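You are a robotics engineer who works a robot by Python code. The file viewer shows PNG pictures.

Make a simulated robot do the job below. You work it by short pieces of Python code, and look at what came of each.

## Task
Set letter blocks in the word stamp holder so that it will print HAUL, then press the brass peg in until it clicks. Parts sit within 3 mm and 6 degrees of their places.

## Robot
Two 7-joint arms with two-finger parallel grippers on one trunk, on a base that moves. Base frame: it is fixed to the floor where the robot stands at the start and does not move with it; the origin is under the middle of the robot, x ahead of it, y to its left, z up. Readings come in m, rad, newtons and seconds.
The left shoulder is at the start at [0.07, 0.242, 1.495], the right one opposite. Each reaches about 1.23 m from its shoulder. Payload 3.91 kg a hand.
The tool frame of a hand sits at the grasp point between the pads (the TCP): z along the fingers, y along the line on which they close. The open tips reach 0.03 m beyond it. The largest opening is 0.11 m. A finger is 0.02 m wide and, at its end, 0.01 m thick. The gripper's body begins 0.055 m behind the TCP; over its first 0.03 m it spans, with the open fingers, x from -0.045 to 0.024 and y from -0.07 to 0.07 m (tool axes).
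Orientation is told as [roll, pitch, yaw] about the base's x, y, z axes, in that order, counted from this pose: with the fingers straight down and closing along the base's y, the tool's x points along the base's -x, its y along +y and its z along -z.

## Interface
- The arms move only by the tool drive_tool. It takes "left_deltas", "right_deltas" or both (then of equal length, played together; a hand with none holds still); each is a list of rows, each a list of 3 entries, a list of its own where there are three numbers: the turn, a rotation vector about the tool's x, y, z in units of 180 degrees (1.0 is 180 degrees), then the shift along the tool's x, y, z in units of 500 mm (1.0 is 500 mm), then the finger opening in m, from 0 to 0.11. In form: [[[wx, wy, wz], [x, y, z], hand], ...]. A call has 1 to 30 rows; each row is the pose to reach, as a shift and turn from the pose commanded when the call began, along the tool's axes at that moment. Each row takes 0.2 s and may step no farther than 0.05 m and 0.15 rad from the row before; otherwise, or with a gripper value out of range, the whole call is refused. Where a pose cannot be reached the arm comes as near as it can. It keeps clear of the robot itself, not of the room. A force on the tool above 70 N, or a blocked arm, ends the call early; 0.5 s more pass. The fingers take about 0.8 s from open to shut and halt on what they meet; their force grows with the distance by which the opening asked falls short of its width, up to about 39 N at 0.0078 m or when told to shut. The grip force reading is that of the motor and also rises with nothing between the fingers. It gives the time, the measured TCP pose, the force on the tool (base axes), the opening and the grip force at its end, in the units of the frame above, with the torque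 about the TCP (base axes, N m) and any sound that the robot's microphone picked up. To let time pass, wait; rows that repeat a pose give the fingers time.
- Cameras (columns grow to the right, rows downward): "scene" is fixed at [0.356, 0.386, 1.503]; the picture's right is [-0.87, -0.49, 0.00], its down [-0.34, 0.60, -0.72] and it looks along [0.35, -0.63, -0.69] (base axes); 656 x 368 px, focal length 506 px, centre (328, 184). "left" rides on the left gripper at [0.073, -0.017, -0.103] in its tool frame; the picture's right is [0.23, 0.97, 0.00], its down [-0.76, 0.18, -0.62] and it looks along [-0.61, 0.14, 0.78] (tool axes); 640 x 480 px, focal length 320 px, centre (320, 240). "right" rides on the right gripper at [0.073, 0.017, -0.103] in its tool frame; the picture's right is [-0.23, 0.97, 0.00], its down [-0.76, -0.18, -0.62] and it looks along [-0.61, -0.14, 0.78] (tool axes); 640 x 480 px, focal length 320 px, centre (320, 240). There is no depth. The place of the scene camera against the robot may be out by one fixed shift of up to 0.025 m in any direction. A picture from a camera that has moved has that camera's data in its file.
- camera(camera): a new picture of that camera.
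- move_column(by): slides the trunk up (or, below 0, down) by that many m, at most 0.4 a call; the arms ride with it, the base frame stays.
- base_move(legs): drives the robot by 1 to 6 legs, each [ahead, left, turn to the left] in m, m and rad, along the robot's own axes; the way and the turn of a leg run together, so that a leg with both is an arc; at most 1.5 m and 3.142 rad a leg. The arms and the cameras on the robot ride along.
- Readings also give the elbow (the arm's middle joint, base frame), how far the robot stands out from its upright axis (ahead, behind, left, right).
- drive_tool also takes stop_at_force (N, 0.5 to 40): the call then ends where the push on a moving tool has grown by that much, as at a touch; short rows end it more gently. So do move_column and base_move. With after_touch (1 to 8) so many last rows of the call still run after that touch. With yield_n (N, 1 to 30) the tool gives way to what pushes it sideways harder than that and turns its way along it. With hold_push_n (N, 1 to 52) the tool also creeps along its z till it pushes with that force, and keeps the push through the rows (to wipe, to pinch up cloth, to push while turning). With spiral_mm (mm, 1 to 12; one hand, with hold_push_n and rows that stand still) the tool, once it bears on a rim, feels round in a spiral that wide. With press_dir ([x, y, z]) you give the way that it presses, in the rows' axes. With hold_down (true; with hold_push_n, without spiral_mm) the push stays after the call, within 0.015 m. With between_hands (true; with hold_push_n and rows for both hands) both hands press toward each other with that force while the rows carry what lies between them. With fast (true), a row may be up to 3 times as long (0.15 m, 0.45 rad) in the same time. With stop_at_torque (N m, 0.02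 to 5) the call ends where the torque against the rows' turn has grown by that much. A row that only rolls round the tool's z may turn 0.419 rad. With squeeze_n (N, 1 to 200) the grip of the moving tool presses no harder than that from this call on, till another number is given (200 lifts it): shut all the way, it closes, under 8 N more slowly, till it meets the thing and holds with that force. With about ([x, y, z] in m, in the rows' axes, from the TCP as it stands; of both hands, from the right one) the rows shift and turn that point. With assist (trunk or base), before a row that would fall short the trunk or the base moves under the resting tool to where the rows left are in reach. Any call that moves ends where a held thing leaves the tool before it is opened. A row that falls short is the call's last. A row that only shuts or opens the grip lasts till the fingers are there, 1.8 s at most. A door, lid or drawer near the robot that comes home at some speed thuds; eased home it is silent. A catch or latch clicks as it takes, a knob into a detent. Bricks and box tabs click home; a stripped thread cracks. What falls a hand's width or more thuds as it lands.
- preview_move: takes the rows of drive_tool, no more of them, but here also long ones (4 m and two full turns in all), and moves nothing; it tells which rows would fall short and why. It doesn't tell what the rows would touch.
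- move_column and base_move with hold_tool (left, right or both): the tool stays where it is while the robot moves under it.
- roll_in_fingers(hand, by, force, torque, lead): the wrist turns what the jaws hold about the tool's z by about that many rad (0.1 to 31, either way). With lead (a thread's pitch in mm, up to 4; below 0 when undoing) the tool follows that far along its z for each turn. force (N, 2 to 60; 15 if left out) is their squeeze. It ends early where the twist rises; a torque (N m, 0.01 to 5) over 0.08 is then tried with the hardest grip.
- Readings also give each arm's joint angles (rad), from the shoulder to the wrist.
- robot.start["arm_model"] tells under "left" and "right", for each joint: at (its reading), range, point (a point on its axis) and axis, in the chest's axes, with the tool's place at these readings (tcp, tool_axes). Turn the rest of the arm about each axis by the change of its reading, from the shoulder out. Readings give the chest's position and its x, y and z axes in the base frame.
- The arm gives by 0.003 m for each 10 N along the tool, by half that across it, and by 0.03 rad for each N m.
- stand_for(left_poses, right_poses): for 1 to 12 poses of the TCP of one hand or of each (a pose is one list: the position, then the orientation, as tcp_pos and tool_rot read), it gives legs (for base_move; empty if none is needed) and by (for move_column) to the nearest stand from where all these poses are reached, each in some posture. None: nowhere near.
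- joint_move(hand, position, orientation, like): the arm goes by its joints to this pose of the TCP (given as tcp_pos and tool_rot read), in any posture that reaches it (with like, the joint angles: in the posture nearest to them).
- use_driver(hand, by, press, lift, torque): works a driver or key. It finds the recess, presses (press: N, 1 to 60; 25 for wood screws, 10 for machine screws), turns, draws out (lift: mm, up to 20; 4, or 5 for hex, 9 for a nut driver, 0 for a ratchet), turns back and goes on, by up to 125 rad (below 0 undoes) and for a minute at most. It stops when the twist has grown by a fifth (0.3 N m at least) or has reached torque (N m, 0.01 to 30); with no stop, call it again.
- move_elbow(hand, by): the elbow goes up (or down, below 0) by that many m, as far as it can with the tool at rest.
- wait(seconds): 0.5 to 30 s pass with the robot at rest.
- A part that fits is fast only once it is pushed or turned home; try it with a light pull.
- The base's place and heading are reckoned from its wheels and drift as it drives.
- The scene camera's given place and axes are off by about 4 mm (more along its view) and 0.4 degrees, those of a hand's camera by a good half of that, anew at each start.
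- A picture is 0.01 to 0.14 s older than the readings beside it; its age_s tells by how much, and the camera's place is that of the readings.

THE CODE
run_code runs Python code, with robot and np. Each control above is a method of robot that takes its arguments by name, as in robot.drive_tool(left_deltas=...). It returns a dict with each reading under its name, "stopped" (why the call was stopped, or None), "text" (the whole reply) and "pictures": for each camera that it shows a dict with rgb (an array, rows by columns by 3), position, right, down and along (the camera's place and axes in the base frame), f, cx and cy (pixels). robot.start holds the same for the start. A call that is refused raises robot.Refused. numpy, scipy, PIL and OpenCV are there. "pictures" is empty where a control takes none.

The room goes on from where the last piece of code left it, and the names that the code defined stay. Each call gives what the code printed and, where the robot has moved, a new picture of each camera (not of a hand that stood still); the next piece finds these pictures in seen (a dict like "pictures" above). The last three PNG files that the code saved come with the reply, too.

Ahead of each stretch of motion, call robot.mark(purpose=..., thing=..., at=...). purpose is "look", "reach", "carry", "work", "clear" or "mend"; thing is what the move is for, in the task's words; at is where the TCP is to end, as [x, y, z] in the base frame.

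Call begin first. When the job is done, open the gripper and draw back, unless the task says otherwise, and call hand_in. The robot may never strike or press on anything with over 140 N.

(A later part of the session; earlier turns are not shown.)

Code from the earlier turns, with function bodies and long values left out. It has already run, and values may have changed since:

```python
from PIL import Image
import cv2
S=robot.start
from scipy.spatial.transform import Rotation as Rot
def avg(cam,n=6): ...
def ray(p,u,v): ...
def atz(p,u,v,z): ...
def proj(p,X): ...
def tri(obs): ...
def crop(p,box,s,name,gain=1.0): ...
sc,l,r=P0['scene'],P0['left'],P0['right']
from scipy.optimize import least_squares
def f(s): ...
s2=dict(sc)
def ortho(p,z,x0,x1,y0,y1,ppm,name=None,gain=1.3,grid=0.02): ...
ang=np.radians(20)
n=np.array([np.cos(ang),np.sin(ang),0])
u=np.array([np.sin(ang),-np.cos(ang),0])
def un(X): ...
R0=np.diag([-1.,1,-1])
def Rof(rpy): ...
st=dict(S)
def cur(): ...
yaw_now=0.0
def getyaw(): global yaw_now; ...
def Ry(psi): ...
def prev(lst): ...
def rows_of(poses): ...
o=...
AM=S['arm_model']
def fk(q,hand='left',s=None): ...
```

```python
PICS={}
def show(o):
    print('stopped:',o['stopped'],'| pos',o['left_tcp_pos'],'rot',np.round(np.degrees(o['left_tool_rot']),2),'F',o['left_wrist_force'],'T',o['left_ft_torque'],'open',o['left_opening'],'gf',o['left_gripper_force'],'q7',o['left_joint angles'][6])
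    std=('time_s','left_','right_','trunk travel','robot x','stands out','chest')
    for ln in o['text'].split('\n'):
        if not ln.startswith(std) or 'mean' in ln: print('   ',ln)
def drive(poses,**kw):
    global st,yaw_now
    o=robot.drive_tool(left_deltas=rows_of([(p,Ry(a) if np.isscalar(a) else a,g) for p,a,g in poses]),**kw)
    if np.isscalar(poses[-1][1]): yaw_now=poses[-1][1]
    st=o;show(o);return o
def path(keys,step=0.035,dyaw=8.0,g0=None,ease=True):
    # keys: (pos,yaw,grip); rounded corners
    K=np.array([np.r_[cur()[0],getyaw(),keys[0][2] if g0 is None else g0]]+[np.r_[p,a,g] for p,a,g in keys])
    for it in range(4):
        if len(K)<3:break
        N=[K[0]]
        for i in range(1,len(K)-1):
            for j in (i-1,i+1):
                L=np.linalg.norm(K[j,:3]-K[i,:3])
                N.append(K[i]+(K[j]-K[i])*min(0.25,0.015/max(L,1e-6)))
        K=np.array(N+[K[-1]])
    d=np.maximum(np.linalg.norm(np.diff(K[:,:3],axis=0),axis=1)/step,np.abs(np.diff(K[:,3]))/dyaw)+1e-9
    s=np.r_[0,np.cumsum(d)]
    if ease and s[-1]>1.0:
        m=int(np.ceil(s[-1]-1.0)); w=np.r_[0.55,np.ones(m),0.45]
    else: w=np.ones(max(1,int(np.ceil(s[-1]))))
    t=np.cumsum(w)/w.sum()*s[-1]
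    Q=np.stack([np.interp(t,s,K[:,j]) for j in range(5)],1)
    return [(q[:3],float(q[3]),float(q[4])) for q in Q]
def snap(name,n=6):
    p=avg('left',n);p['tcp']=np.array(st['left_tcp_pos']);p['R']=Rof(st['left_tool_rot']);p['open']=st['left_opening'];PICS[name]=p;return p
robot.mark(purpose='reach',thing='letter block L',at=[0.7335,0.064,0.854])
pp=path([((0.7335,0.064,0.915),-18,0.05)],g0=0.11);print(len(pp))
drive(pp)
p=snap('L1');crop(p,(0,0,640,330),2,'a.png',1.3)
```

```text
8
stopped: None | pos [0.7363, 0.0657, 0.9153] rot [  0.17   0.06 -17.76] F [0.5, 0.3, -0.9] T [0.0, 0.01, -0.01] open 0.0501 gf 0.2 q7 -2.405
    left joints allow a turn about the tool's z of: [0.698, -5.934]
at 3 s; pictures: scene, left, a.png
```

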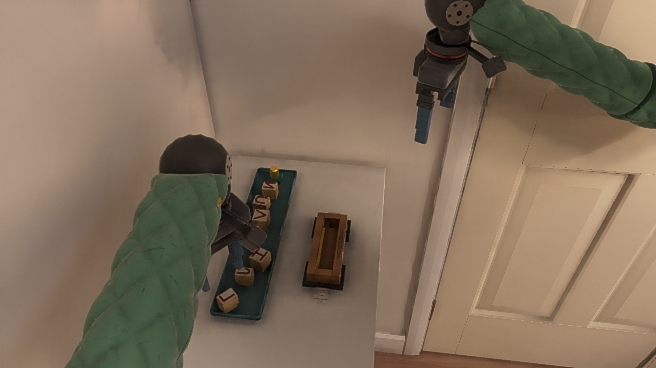

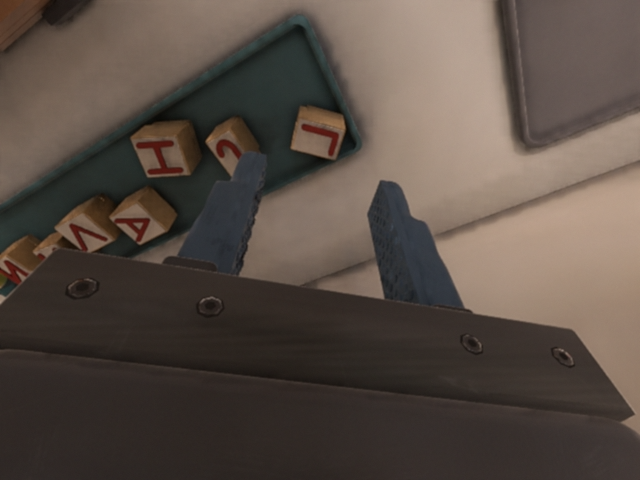

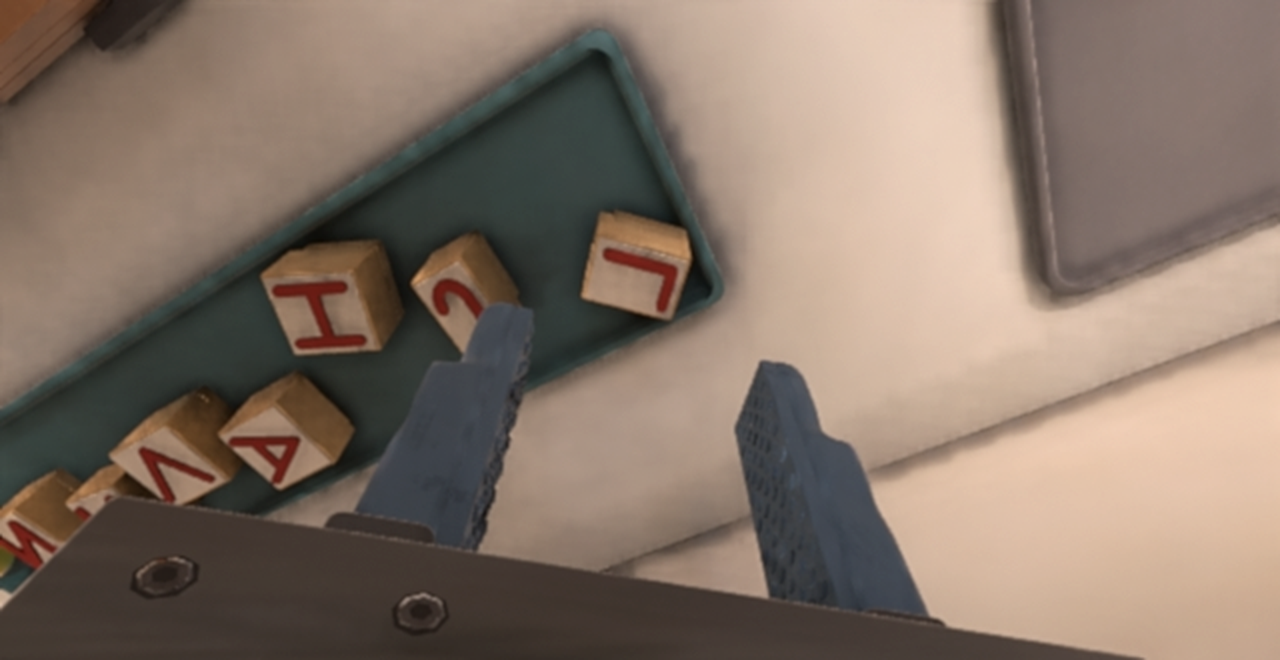

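```python
o=robot.camera(camera='left');print(o['text']);
p=PICS['L1'];print(p['position'],o['pictures']['left']['position'])
for q,t,R in [(p,p['tcp'],p['R']),(l,np.array(S['left_tcp_pos']),Rof(S['left_tool_rot']))]:
    print(R.T@(q['position']-t),R.T@q['right'],R.T@q['down'],R.T@q['along'])
def zoom(p,box,s,name,gain=1.5,pts=None,lines=None):
    a=np.clip(p['rgb'].astype(float)*gain,0,255).astype(np.uint8)
    im=Image.fromarray(a).crop(box);im=np.array(im.resize((int(im.width*s),int(im.height*s)),Image.BICUBIC))
    for x in range(-(-box[0]//10)*10,box[2],10):
        cv2.line(im,(int((x-box[0])*s),0),(int((x-box[0])*s),6),(0,255,255),1);cv2.putText(im,str(x),(int((x-box[0])*s)-12,18),0,0.4,(0,255,255),1)
    for y in range(-(-box[1]//10)*10,box[3],10):
        cv2.line(im,(0,int((y-box[1])*s)),(6,int((y-box[1])*s)),(0,255,255),1);cv2.putText(im,str(y),(8,int((y-box[1])*s)+4),0,0.4,(0,255,255),1)
    f=lambda q:(int(round(((q[0]-box[0])*s-.5)*16)),int(round(((q[1]-box[1])*s-.5)*16)))
    if pts is not None:
        for q in pts: cv2.circle(im,f(q),32,(0,255,0),-1,cv2.LINE_AA,4)
    if lines is not None:
        for L in lines:
            for a,b in zip(L[:-1],L[1:]): cv2.line(im,f(a),f(b),(0,255,0),1,cv2.LINE_AA,4)
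    Image.fromarray(im).save(name)
tips=[p['tcp']+p['R']@np.array([x,y,0.03]) for x in(-.01,.01) for y in (-.025,.025)]
zoom(p,(225,95,425,235),6,'a.png',1.7,pts=proj(p,tips))
zoom(p,(45,110,215,260),6,'b.png',1.7)
A=ortho(p,0.834,0.70,0.83,-0.16,0.10,4500,None,1.5,0.01);B=ortho(l,0.834,0.70,0.83,-0.16,0.10,4500,None,1.5,0.01)
Image.fromarray(np.vstack([A,B])).save('c.png')
```

```text
taken
[0.6603 0.0708 1.0185] [0.6603 0.0708 1.0185]
[ 0.07403631 -0.0180181  -0.10318053] [ 0.22790035  0.97369983 -0.00155101] [-0.76141598  0.17719523 -0.62353295] [-0.60687636  0.14318687  0.78172659]
[ 0.07341227 -0.01530397 -0.10396498] [ 0.22740228  0.9737991  -0.0013916 ] [-0.76123237  0.17697622 -0.62386379] [-0.60724777  0.14298161  0.78153919]
at 3 s; pictures: a.png, b.png, c.png
```

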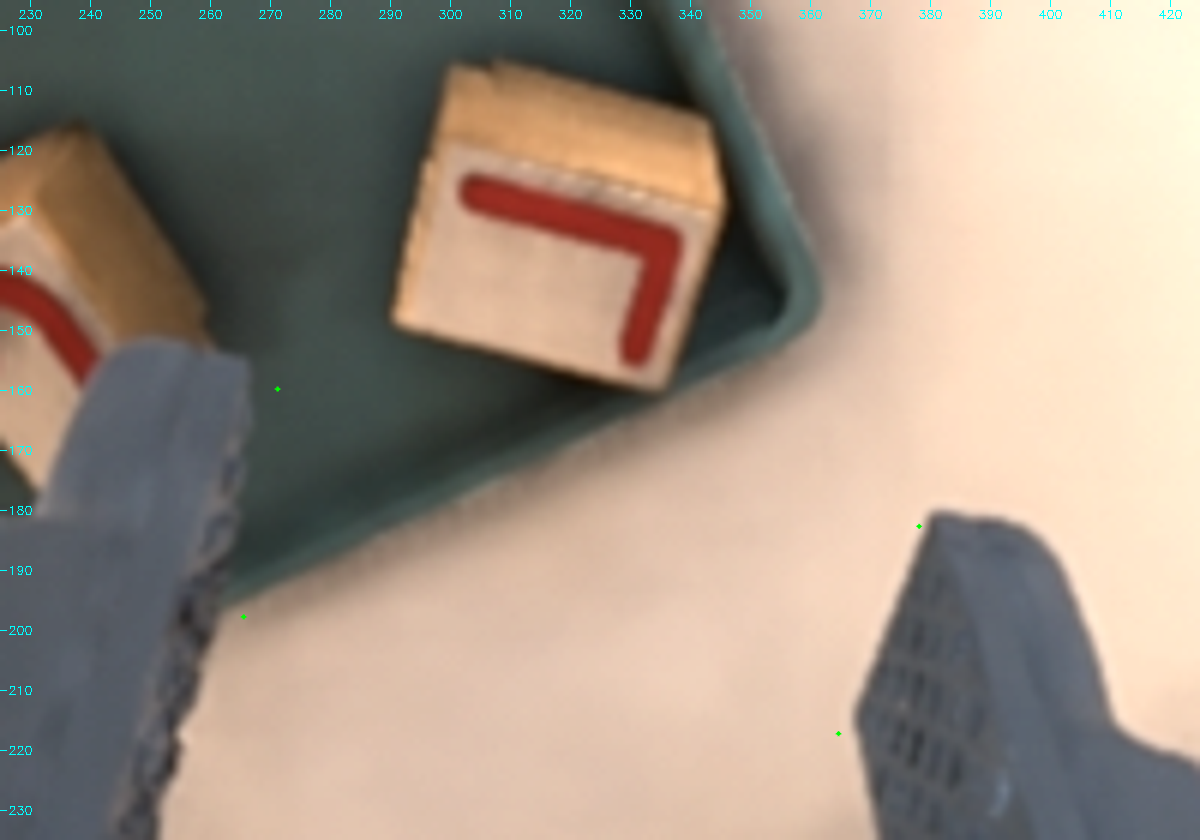

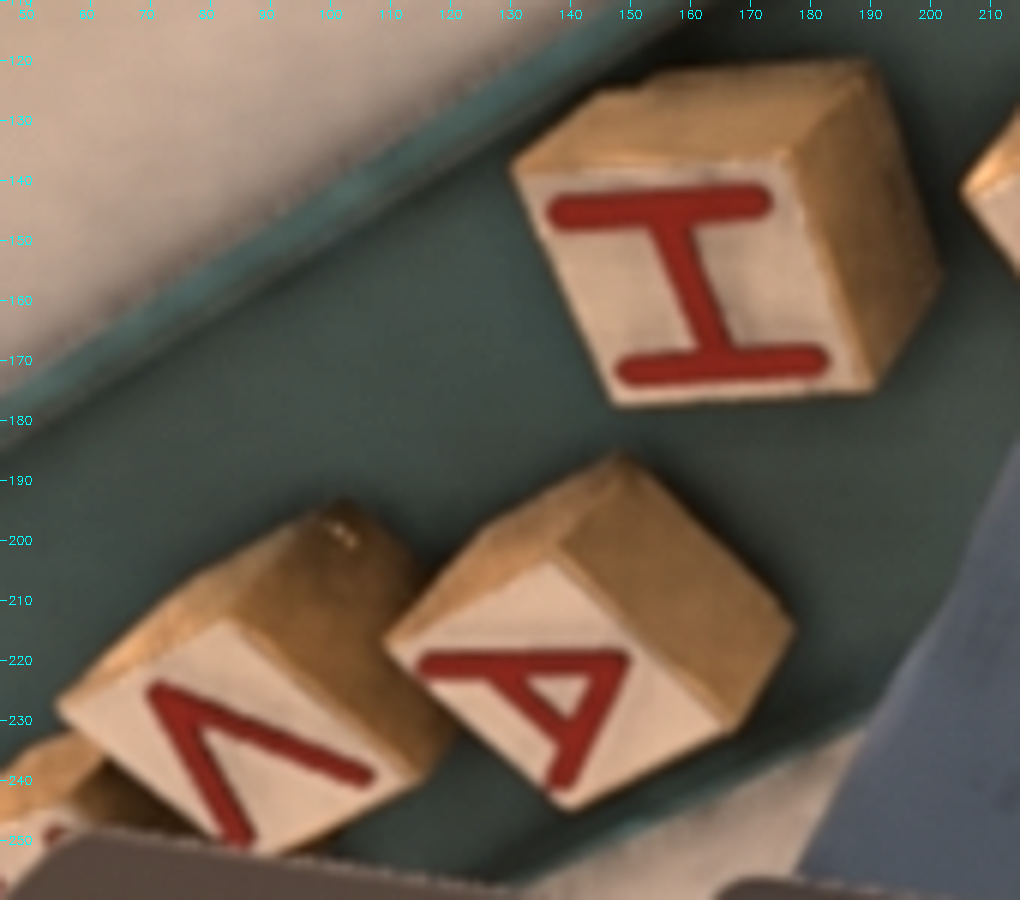

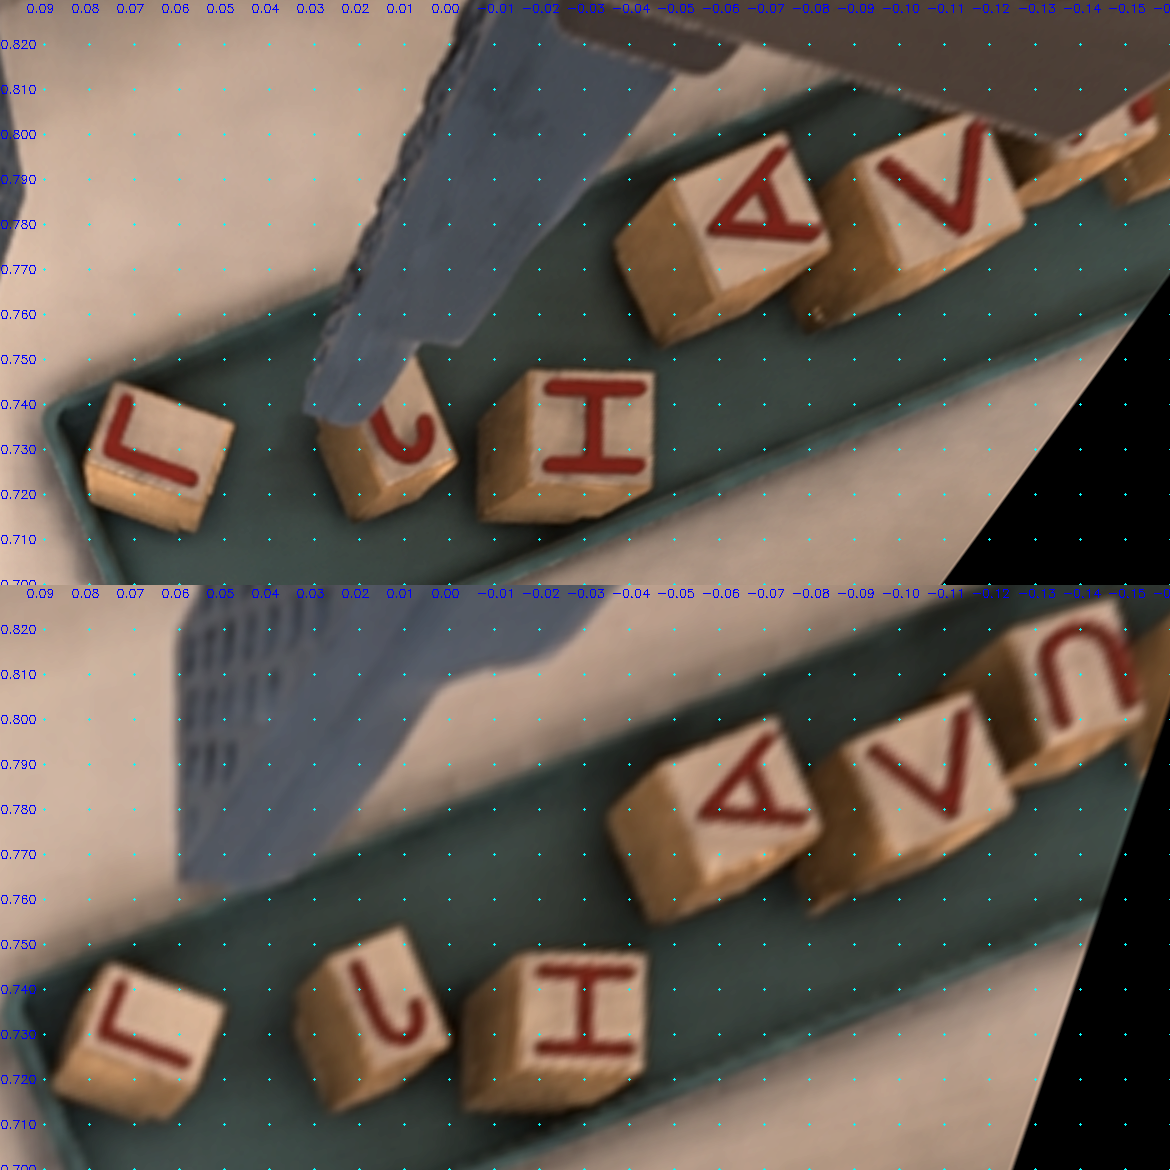

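```python
print(st['text'])
print(fk(st['left_joint angles'])[0])
for k,q in st['pictures'].items(): print(k,q['position'],q['right'],q['along'])
for k,q in seen.items(): print(k,q['position'],q['right'],q['along'])
print(p['position'],p['right'],p['along'])
```

```text
time_s: 2.8
left_tcp_pos: [0.7363, 0.0657, 0.9153]
left_tool_rot: [0.003, 0.001, -0.31]
left_wrist_force: [0.5, 0.3, -0.9]
left_ft_torque: [0.0, 0.01, -0.01]
left_opening: 0.0501
left_gripper_force: 0.2
left_joint angles: [0.883, 0.515, -1.346, 1.592, -2.171, 1.449, -2.405]
left_elbow: [0.4517, 0.4772, 1.1893]
right_tcp_pos: [0.5517, -0.3252, 1.0226]
right_tool_rot: [0.0, 0.002, -0.001]
right_wrist_force: [-0.2, -0.4, 0.2]
right_ft_torque: [-0.02, 0.01, -0.01]
right_opening: 0.1103
right_gripper_force: 0.0
right_joint angles: [0.033, 0.545, -0.176, 2.162, 0.604, -2.009, 0.473]
right_elbow: [0.1219, -0.5167, 1.0303]
left joints allow a turn about the tool's z of: [0.698, -5.934]
trunk travel left (down, up): [-0.94, 0.0]
robot x, y, heading: [0.0001, 0.0008, 0.002]
stands out: [0.794, 0.27, 0.566, 0.61]
chest position: [0.0122, -0.0022, 1.4944]
chest axes: [[1.0, -0.0001, -0.0076], [0.0001, 1.0, 0.0011], [0.0076, -0.0011, 1.0]]
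[0.72927646 0.0650789  0.92028383]
scene [0.356 0.386 1.503] [-0.8723 -0.489   0.    ] [ 0.354  -0.6315 -0.6898]
right [ 0.4788 -0.3057  1.1248] [0.2286 0.9735 0.0018] [ 0.6054 -0.1408 -0.7834]
left [0.6603 0.0708 1.0185] [0.08   0.9968 0.0047] [ 0.6216 -0.0463 -0.7819]
[0.6603 0.0708 1.0185] [0.08   0.9968 0.0047] [ 0.6216 -0.0463 -0.7819]
at 3 s; pictures: none, as the robot has not moved
```

```python
def zimg(p,box,s,gain=1.5,**k):
    zoom(p,box,s,'/tmp/z.bmp',gain,**k);return np.array(Image.open('/tmp/z.bmp'))
Image.fromarray(np.vstack([np.hstack([zimg(l,(150,125,210,185),9,1.8),zimg(l,(415,180,475,240),9,1.8)]),np.hstack([zimg(p,(225,140,285,200),9,2),zimg(p,(355,170,415,230),9,2)])])).save('a.png')
```

```text
at 3 s; pictures: a.png
```

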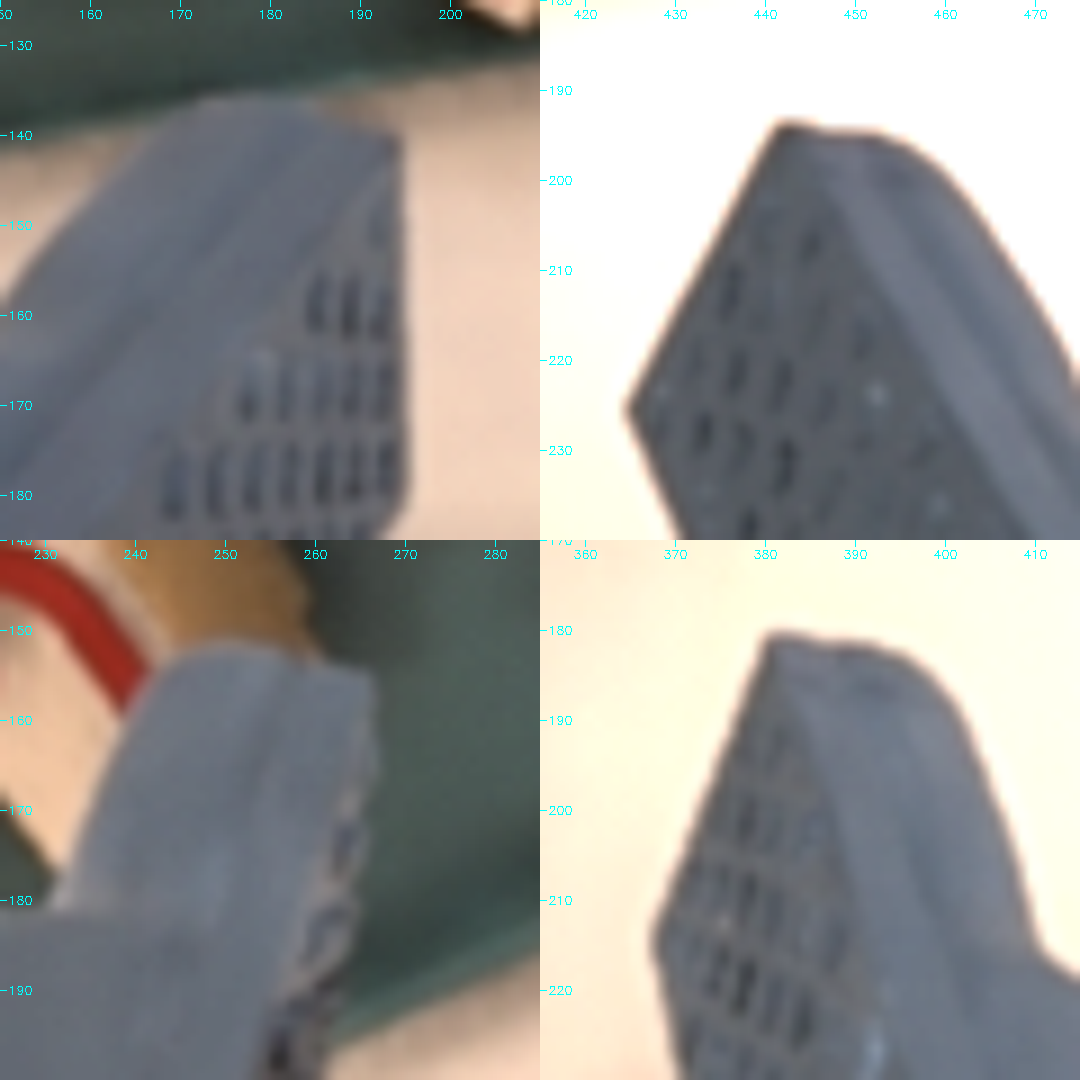

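```python
Cn=np.array([[0.2277,0.9737,-0.0015],[-0.7613,0.1771,-0.6237],[-0.6071,0.1431,0.7816]]).T
U_,_,V_=np.linalg.svd(Cn);Cn=U_@V_
cn=np.array([0.073,-0.017,-0.103])
def mkcam(pos,C,rgb=None,f=320.4): return dict(position=np.array(pos),right=C[:,0],down=C[:,1],along=C[:,2],f=f,cx=320.,cy=240.,rgb=rgb)
FO=[(1,-.055,194.9,140.3),(-1,-.055,195.6,181.0),(1,.055,441.3,193.0),(-1,.055,424.2,225.5),(1,-.025,266.7,154.6),(1,.025,380.2,179.8),(-1,.025,367.1,214.5)]
def f(x):
    c=mkcam(cn+x[:3],Rot.from_rotvec(x[3:6]).as_matrix()@Cn)
    e=[(proj(c,[a*(0.01+x[6]),y+np.sign(y)*x[7],0.03+x[8]])-[uu,vv])/0.3 for a,y,uu,vv in FO]
    return np.r_[np.ravel(e),x[:3]/0.002,x[3:6]/0.004,x[6]/0.001,x[7]/0.001,x[8]/0.002]
res=least_squares(f,np.zeros(9),x_scale=0.001);print(res.x.round(4),res.fun.round(1))
print(np.sqrt(np.diag(np.linalg.inv(res.jac.T@res.jac))).round(4))
```

```text
[-0.0021  0.0006  0.0012  0.0015  0.0001  0.0025 -0.0003  0.0009 -0.0012] [ 0.3 -0.8 -0.4 -0.8  0.5 -0.9 -1.2  0.4 -0.1  2.6  1.  -0.3 -0.3 -0.1
 -1.   0.3  0.6  0.4  0.   0.6 -0.3  0.9 -0.6]
[0.0005 0.0005 0.0014 0.0028 0.0037 0.0017 0.0001 0.0002 0.0014]
at 3 s; pictures: none, as the robot has not moved
```

```python
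cc=cn+res.x[:3];CC=Rot.from_rotvec(res.x[3:6]).as_matrix()@Cn;TIP=0.03+res.x[8]
cmd_p=np.array([0.7335,0.064,0.915]);cmd_R=Ry(-18);yaw_now=-18
def cur(): return cmd_p.copy(),cmd_R.copy()
def getyaw(): return yaw_now
def drive(poses,**kw):
    global st,yaw_now,cmd_p,cmd_R
    PP=[(np.array(p,float),Ry(a) if np.isscalar(a) else a,g) for p,a,g in poses]
    o=robot.drive_tool(left_deltas=rows_of(PP),**kw)
    if np.isscalar(poses[-1][1]): yaw_now=poses[-1][1]
    cmd_p,cmd_R=PP[-1][0],PP[-1][1]
    st=o;show(o);print('    meas-cmd mm',np.round((np.array(o['left_tcp_pos'])-cmd_p)*1000,1));return o
def snap(name,n=6):
    p=avg('left',n);p['tcp']=np.array(st['left_tcp_pos']);p['R']=Rof(st['left_tool_rot']);p['open']=st['left_opening'];p['cp']=cmd_p.copy();p['cR']=cmd_R.copy()
    Rc=np.stack([p['right'],p['down'],p['along']],1)@Cn.T;p['R2']=Rot.from_matrix(Rc).as_matrix();p['tcp2']=p['position']-p['R2']@cn
    print('    cam-derived - cmd mm',np.round((p['tcp2']-cmd_p)*1000,1),np.degrees(Rot.from_matrix(p['R2']@cmd_R.T).as_rotvec()).round(2),np.degrees(Rot.from_matrix(p['R']@cmd_R.T).as_rotvec()).round(2))
    PICS[name]=p;return p
def cal(p,t=None,R=None):
    if t is None: t=(p['tcp']+p['tcp2'])/2
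    if R is None: R=Rot.from_matrix([p['R'],p['R2']]).mean().as_matrix()
    c=mkcam(t+R@cc,R@CC,p['rgb']);c['t']=t;c['R']=R;return c
p=snap('L1');c=cal(p)
def rect(c,px,z):
    X=np.array([atz(c,a,b,z) for a,b in px]);e=np.roll(X,-1,0)-X
    print('c',X.mean(0).round(4),'len',(np.linalg.norm(e,axis=1)*1000).round(1),'ang',np.degrees(np.arctan2(e[:,1],e[:,0])).round(1));return X
print(c['t'])
rect(c,[(290,148.7),(336.2,160.7),(346,129.2),(297,118.3)],0.833)
Z=lambda L,o,s:[(o[0]+a/s,o[1]+b/s) for a,b in L]
rect(c,Z([(613,409),(875,392),(792,150),(508,163)],(45,110),6),0.833)
rect(c,Z([(572,813),(740,728),(558,540),(380,640)],(45,110),6),0.833)
```

```text
cam-derived - cmd mm [1.5 1.1 0.5] [0.19 0.01 0.25] [0.18 0.   0.24]
[0.7356405  0.06538312 0.91538089]
c [0.7341 0.0642 0.833 ] len [29.  20.  28.6 18.5] ang [  69.8  160.7 -107.2  -20.3]
c [ 0.737  -0.0313  0.833 ] len [28.3 25.9 28.  26.6] ang [ 89.2 178.7 -92.2  -1.9]
c [ 0.7842 -0.0665  0.833 ] len [27.9 29.  28.6 29.1] ang [ 113.3 -159.2  -66.8   22.1]
at 3 s; pictures: none, as the robot has not moved
```

```python
def below(c,top,bot,z):
    X=atz(c,*top,z);r_=least_squares(lambda h:proj(c,X-[0,0,h[0]])-bot,[0.02]);return r_.x.round(4),r_.fun.round(1)
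print(below(c,(346,129.2),(343,113.7),0.833))
print(below(c,*Z([(792,150),(872,57)],(45,110),6),0.833))
print(below(c,*Z([(875,392),(945,272)],(45,110),6),0.833))
zoom(r,(470,40,640,195),7,'a.png',2.2)
```

```text
(array([0.0284]), array([ 0.1, -0. ]))
(array([0.0262]), array([0.7, 0.6]))
(array([0.029]), array([1.2, 0.8]))
at 3 s; pictures: a.png
```

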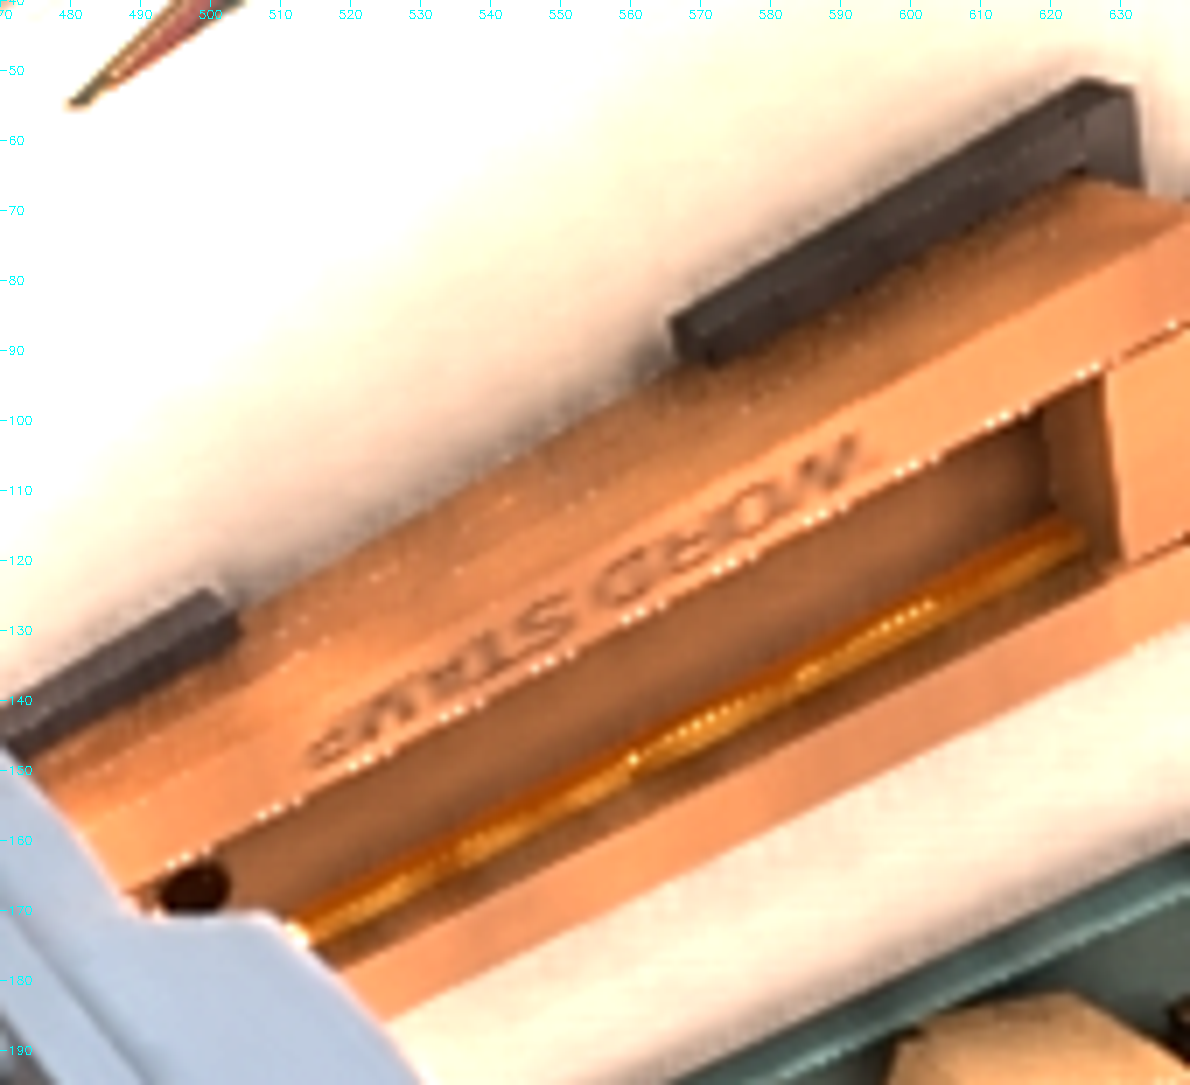

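```python
g=np.array([0.7320,0.0628,0.851])
robot.mark(purpose='reach',thing='letter block L',at=g.tolist())
drive([(g+[0,0,0.045],-18.6,0.042),(g+[0,0,0.02],-19,0.042),(g+[0,0,0.006],-19,0.042),(g,-19,0.042)])
p=snap('L2');c=cal(p)
zoom(p,(245,110,405,250),7,'a.png',1.7)
```

```text
stopped: None | pos [0.7343, 0.0638, 0.8526] rot [ -0.11   0.06 -18.79] F [0.3, 0.4, 0.2] T [-0.02, -0.02, 0.02] open 0.042 gf 0.1 q7 -2.449
    left joints allow a turn about the tool's z of: [0.698, -5.934]
    meas-cmd mm [2.3 1.  1.6]
    cam-derived - cmd mm [0.7 1.3 1.2] [-0.23  0.04  0.19] [-0.09  0.09  0.21]
at 4 s; pictures: scene, left, a.png
```

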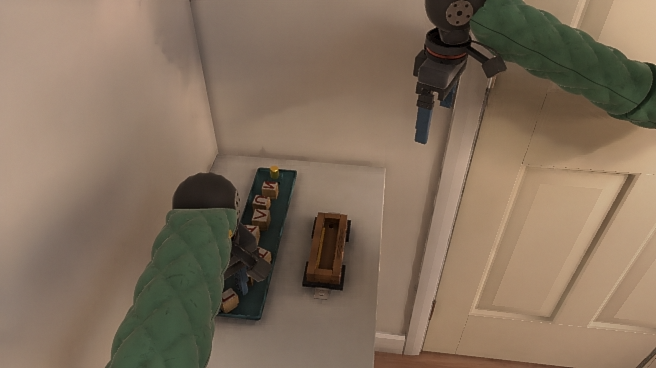

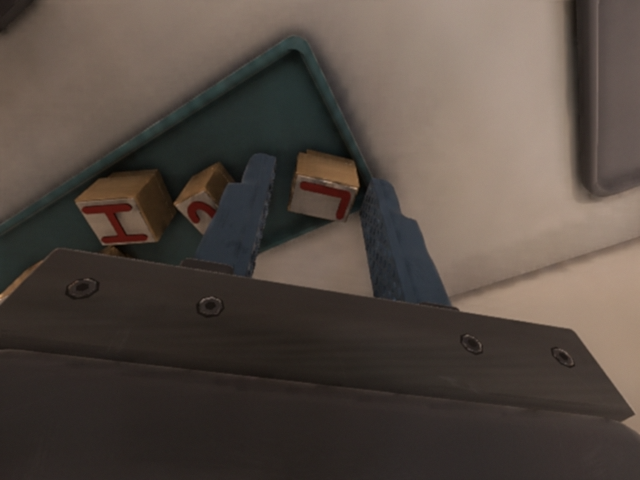

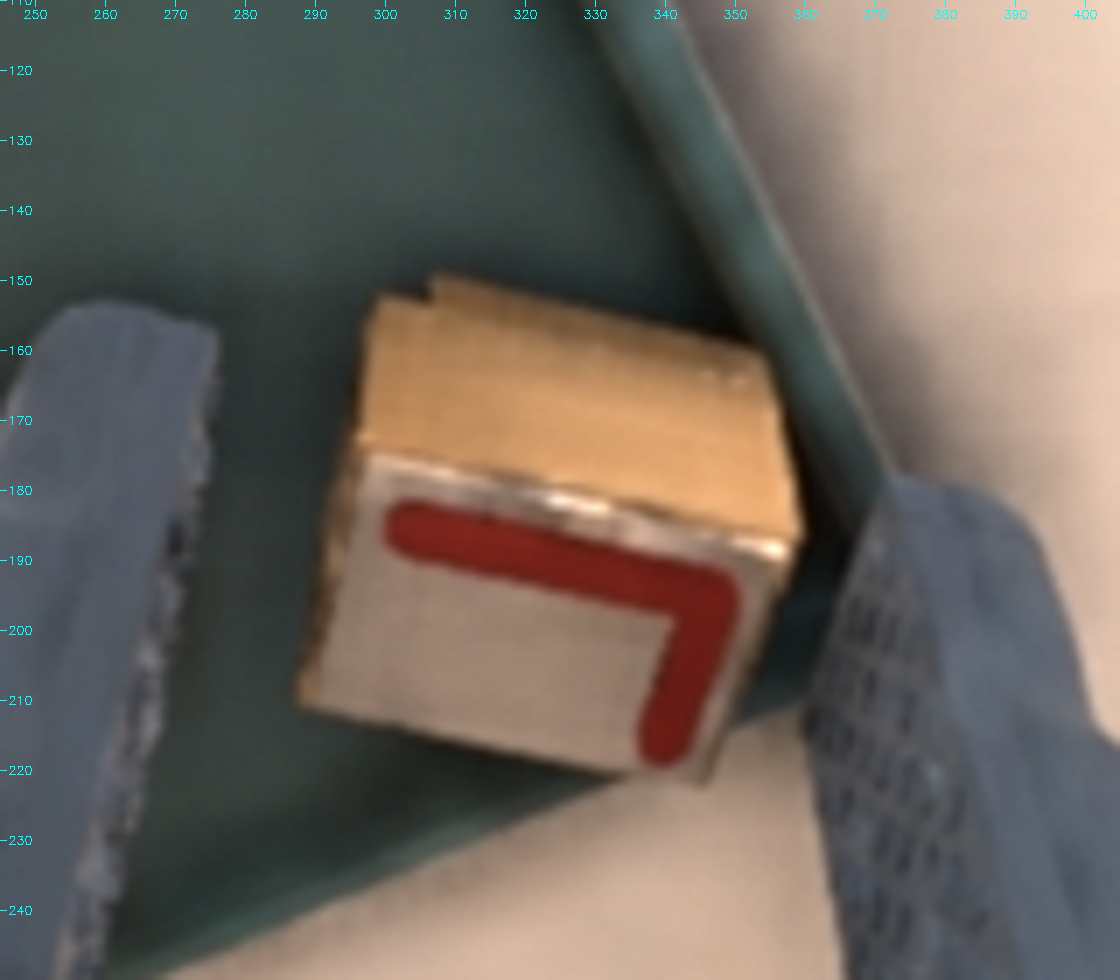

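```python
c1=cal(PICS['L1']);c2=cal(PICS['L2'])
px=Z([(296,708),(708,788),(805,537),(354,440)],(245,110),7)
for a,b in zip([(290,148.7),(336.2,160.7),(346,129.2),(297,118.3)],px): print(tri([(c1,*a),(c2,*b)]))
for z in (0.829,0.831,0.833): rect(c2,px,z)
print(c2['t'])
A=ortho(c2,0.833,0.68,0.78,-0.07,0.10,6000,None,1.8,0.01);B=ortho(c1,0.833,0.68,0.78,-0.07,0.10,6000,None,1.5,0.01)
Image.fromarray(np.vstack([A,B])).save('c.png')
```

```text
(array([0.73721257, 0.04834997, 0.83573126]), [array([1.1, 0.2]), array([-1.5, -0.2])])
(array([0.74833045, 0.0745753 , 0.83263554]), [array([ 0., -0.]), array([-0.,  0.])])
(array([0.72811317, 0.0810779 , 0.83616543]), [array([ 0.1, -0. ]), array([-0.2,  0. ])])
(array([0.72140305, 0.05421933, 0.83140496]), [array([1. , 0.1]), array([-1.3, -0.2])])
c [0.7369 0.0646 0.829 ] len [28.5 20.1 28.9 20.1] ang [  71.1  159.4 -109.1  -19.6]
c [0.7357 0.0647 0.831 ] len [28.1 19.7 28.4 19.8] ang [  71.1  159.4 -109.1  -19.6]
c [0.7345 0.0649 0.833 ] len [27.6 19.4 28.  19.5] ang [  71.1  159.4 -109.1  -19.6]
[0.73350788 0.06397259 0.85239101]
at 4 s; pictures: c.png
```

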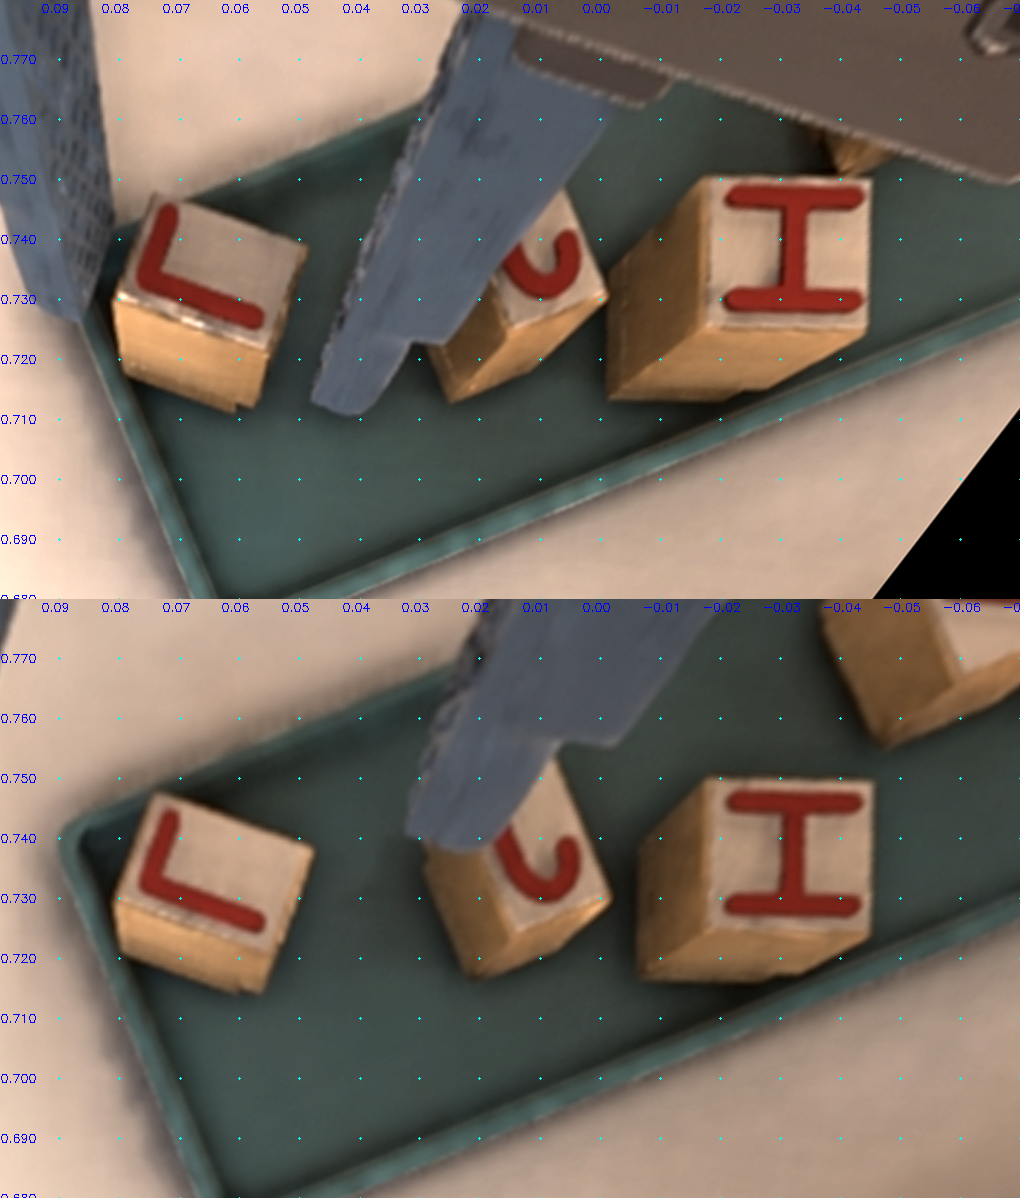

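```python
g=np.array([0.7329,0.0635,0.850])
drive([(g,-19.2,0.036),(g,-19.2,0.0)],squeeze_n=25)
p=snap('L3')
if 0.023<st['left_opening']<0.031:
    h=np.array([0.628,-0.0712,0.890])
    robot.mark(purpose='carry',thing='letter block L',at=[0.6286,-0.067,0.865])
    pp=path([(g+[0,0,0.055],-19.2,0),(h+[0,0,0.015],108,0),(h,112,0)]);print(len(pp))
    drive(pp)
    p=snap('L4');zoom(p,(200,0,440,250),5,'a.png',1.7)
```

```text
stopped: None | pos [0.7333, 0.0627, 0.8503] rot [  0.34   0.06 -19.25] F [-0.8, 0.2, 2.3] T [-0.02, 0.02, 0.03] open 0.0269 gf 21.9 q7 -2.456
    left joints allow a turn about the tool's z of: [0.524, -5.934]
    meas-cmd mm [ 0.4 -0.8  0.3]
    cam-derived - cmd mm [1.2 1.8 1.3] [ 0.21 -0.02 -0.18] [ 0.34 -0.06 -0.05]
19
stopped: None | pos [0.629, -0.0708, 0.8914] rot [ -0.23  -0.29 112.19] F [-0.3, -0.8, 0.2] T [0.02, -0.02, -0.02] open 0.0269 gf 22.3 q7 -0.063
    left joints allow a turn about the tool's z of: [3.316, -3.316]
    meas-cmd mm [1.  0.4 1.4]
    cam-derived - cmd mm [0.8 0.6 3.2] [ 0.47 -0.13  0.03] [ 0.35 -0.1   0.18]
at 9 s; pictures: scene, left, a.png
```

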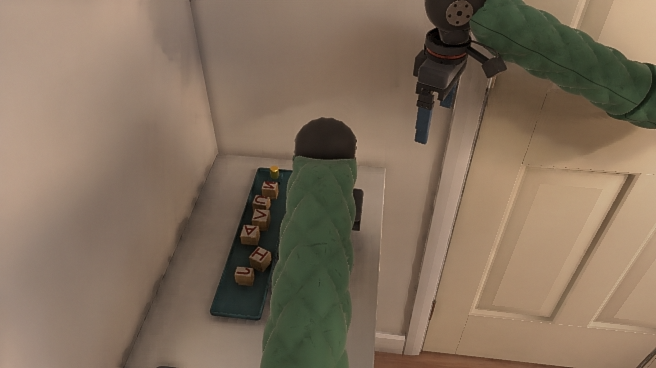

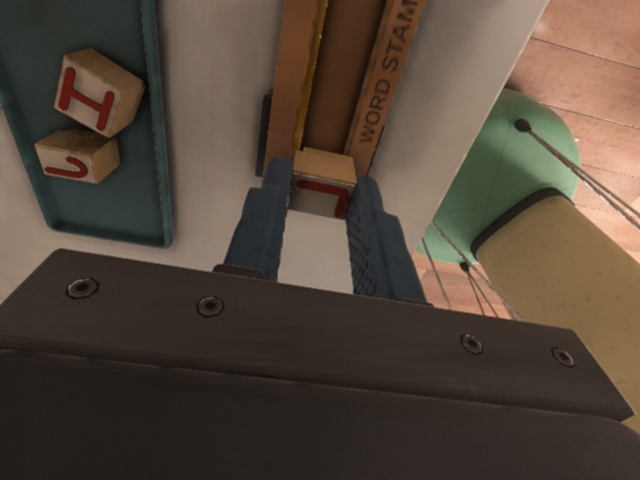

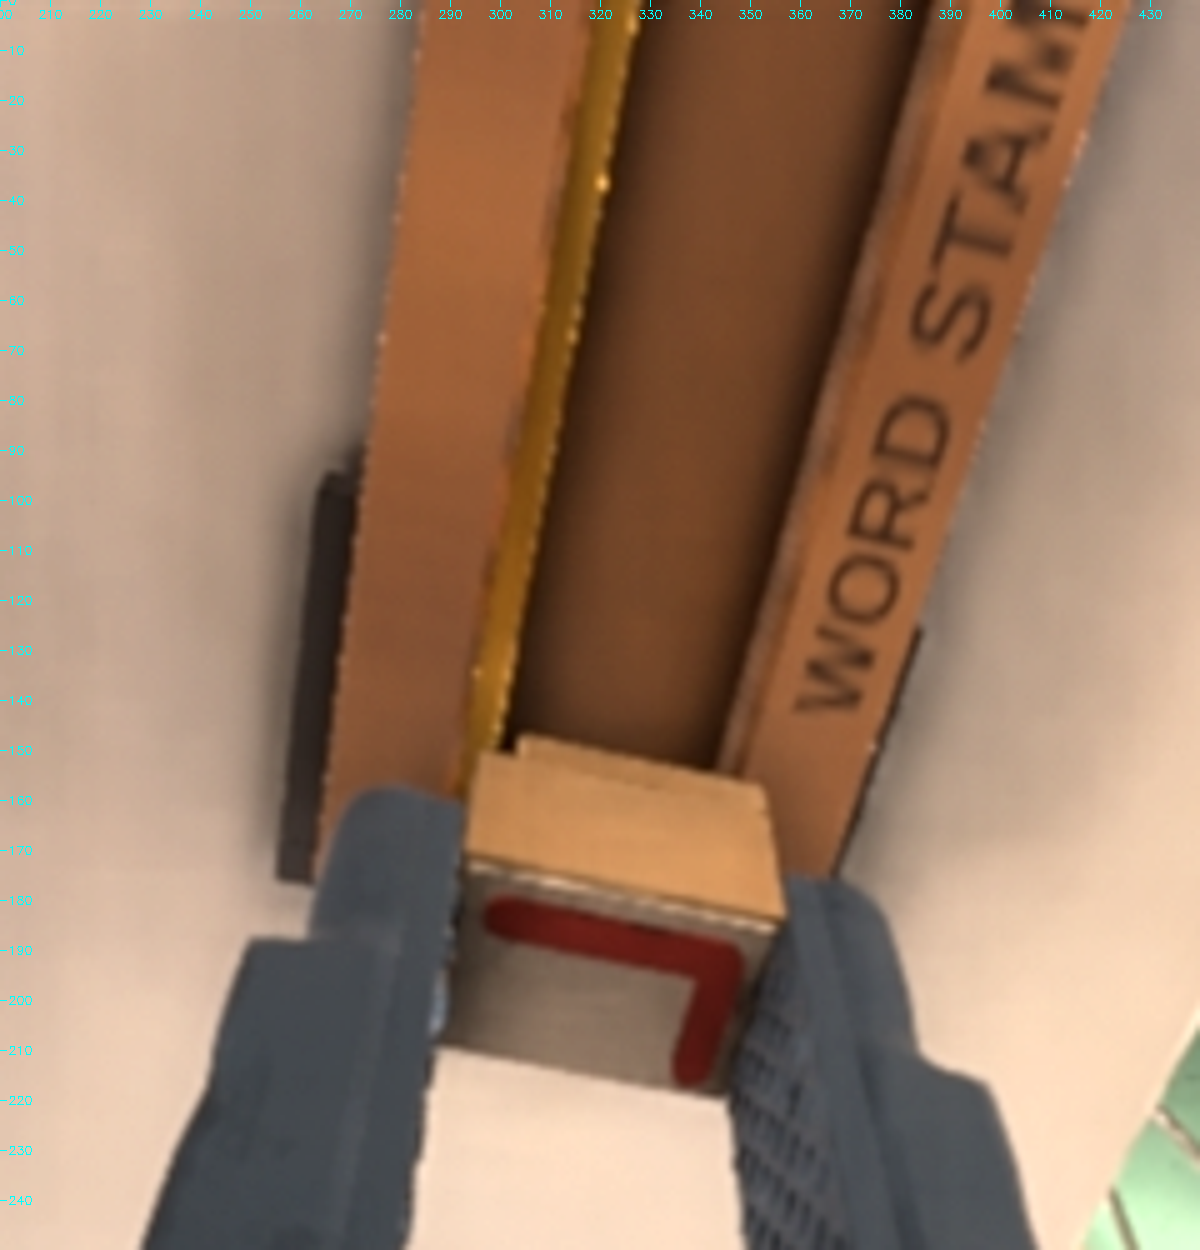

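```python
def setframe(deg):
    global ang,n,u
    ang=np.radians(deg);n=np.array([np.cos(ang),np.sin(ang),0]);u=np.array([np.sin(ang),-np.cos(ang),0])
setframe(22)
ez=np.array([0,0,1.])
def W(a,b,z): return a*u+b*n+z*ez
def ortho2(p,z,u0,u1,n0,n1,ppm,gain=1.5,grid=0.01):
    H=int(round((n1-n0)*ppm));Wd=int(round((u1-u0)*ppm))
    ns=n1-(np.arange(H)+.5)/ppm; us=u0+(np.arange(Wd)+.5)/ppm
    X=ns[:,None,None]*n+us[None,:,None]*u+z*ez
    uv=(proj(p,X)-0.5).astype(np.float32)
    im=cv2.remap(p['rgb'],uv[...,0],uv[...,1],cv2.INTER_CUBIC)
    im=np.clip(im*float(gain),0,255).astype(np.uint8)
    if grid:
        for x in np.arange(np.ceil(n0/grid)*grid,n1,grid):
            for y in np.arange(np.ceil(u0/grid)*grid,u1,grid):
                cv2.circle(im,(int((y-u0)*ppm),int((n1-x)*ppm)),1,(0,255,255),-1)
            cv2.putText(im,'%.0f'%(x*1000),(0,int((n1-x)*ppm)+4),0,0.4,(0,90,255),1)
        for y in np.arange(np.ceil(u0/grid)*grid,u1,grid):
            cv2.putText(im,'%.0f'%(y*1000),(int((y-u0)*ppm)-12,12),0,0.4,(0,90,255),1)
    return im
c4=cal(PICS['L4']);print(un(c4['t']))
Image.fromarray(np.vstack([ortho2(q,0.831,0.26,0.43,0.52,0.59,6000) for q in (c4,r,s2)])).save('a.png')
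Image.fromarray(np.vstack([ortho2(q,0.834,0.22,0.35,0.64,0.71,6000) for q in (c4,c1,c2)])).save('b.png')
```

```text
[0.3011 0.5566 0.8923]
at 9 s; pictures: a.png, b.png
```

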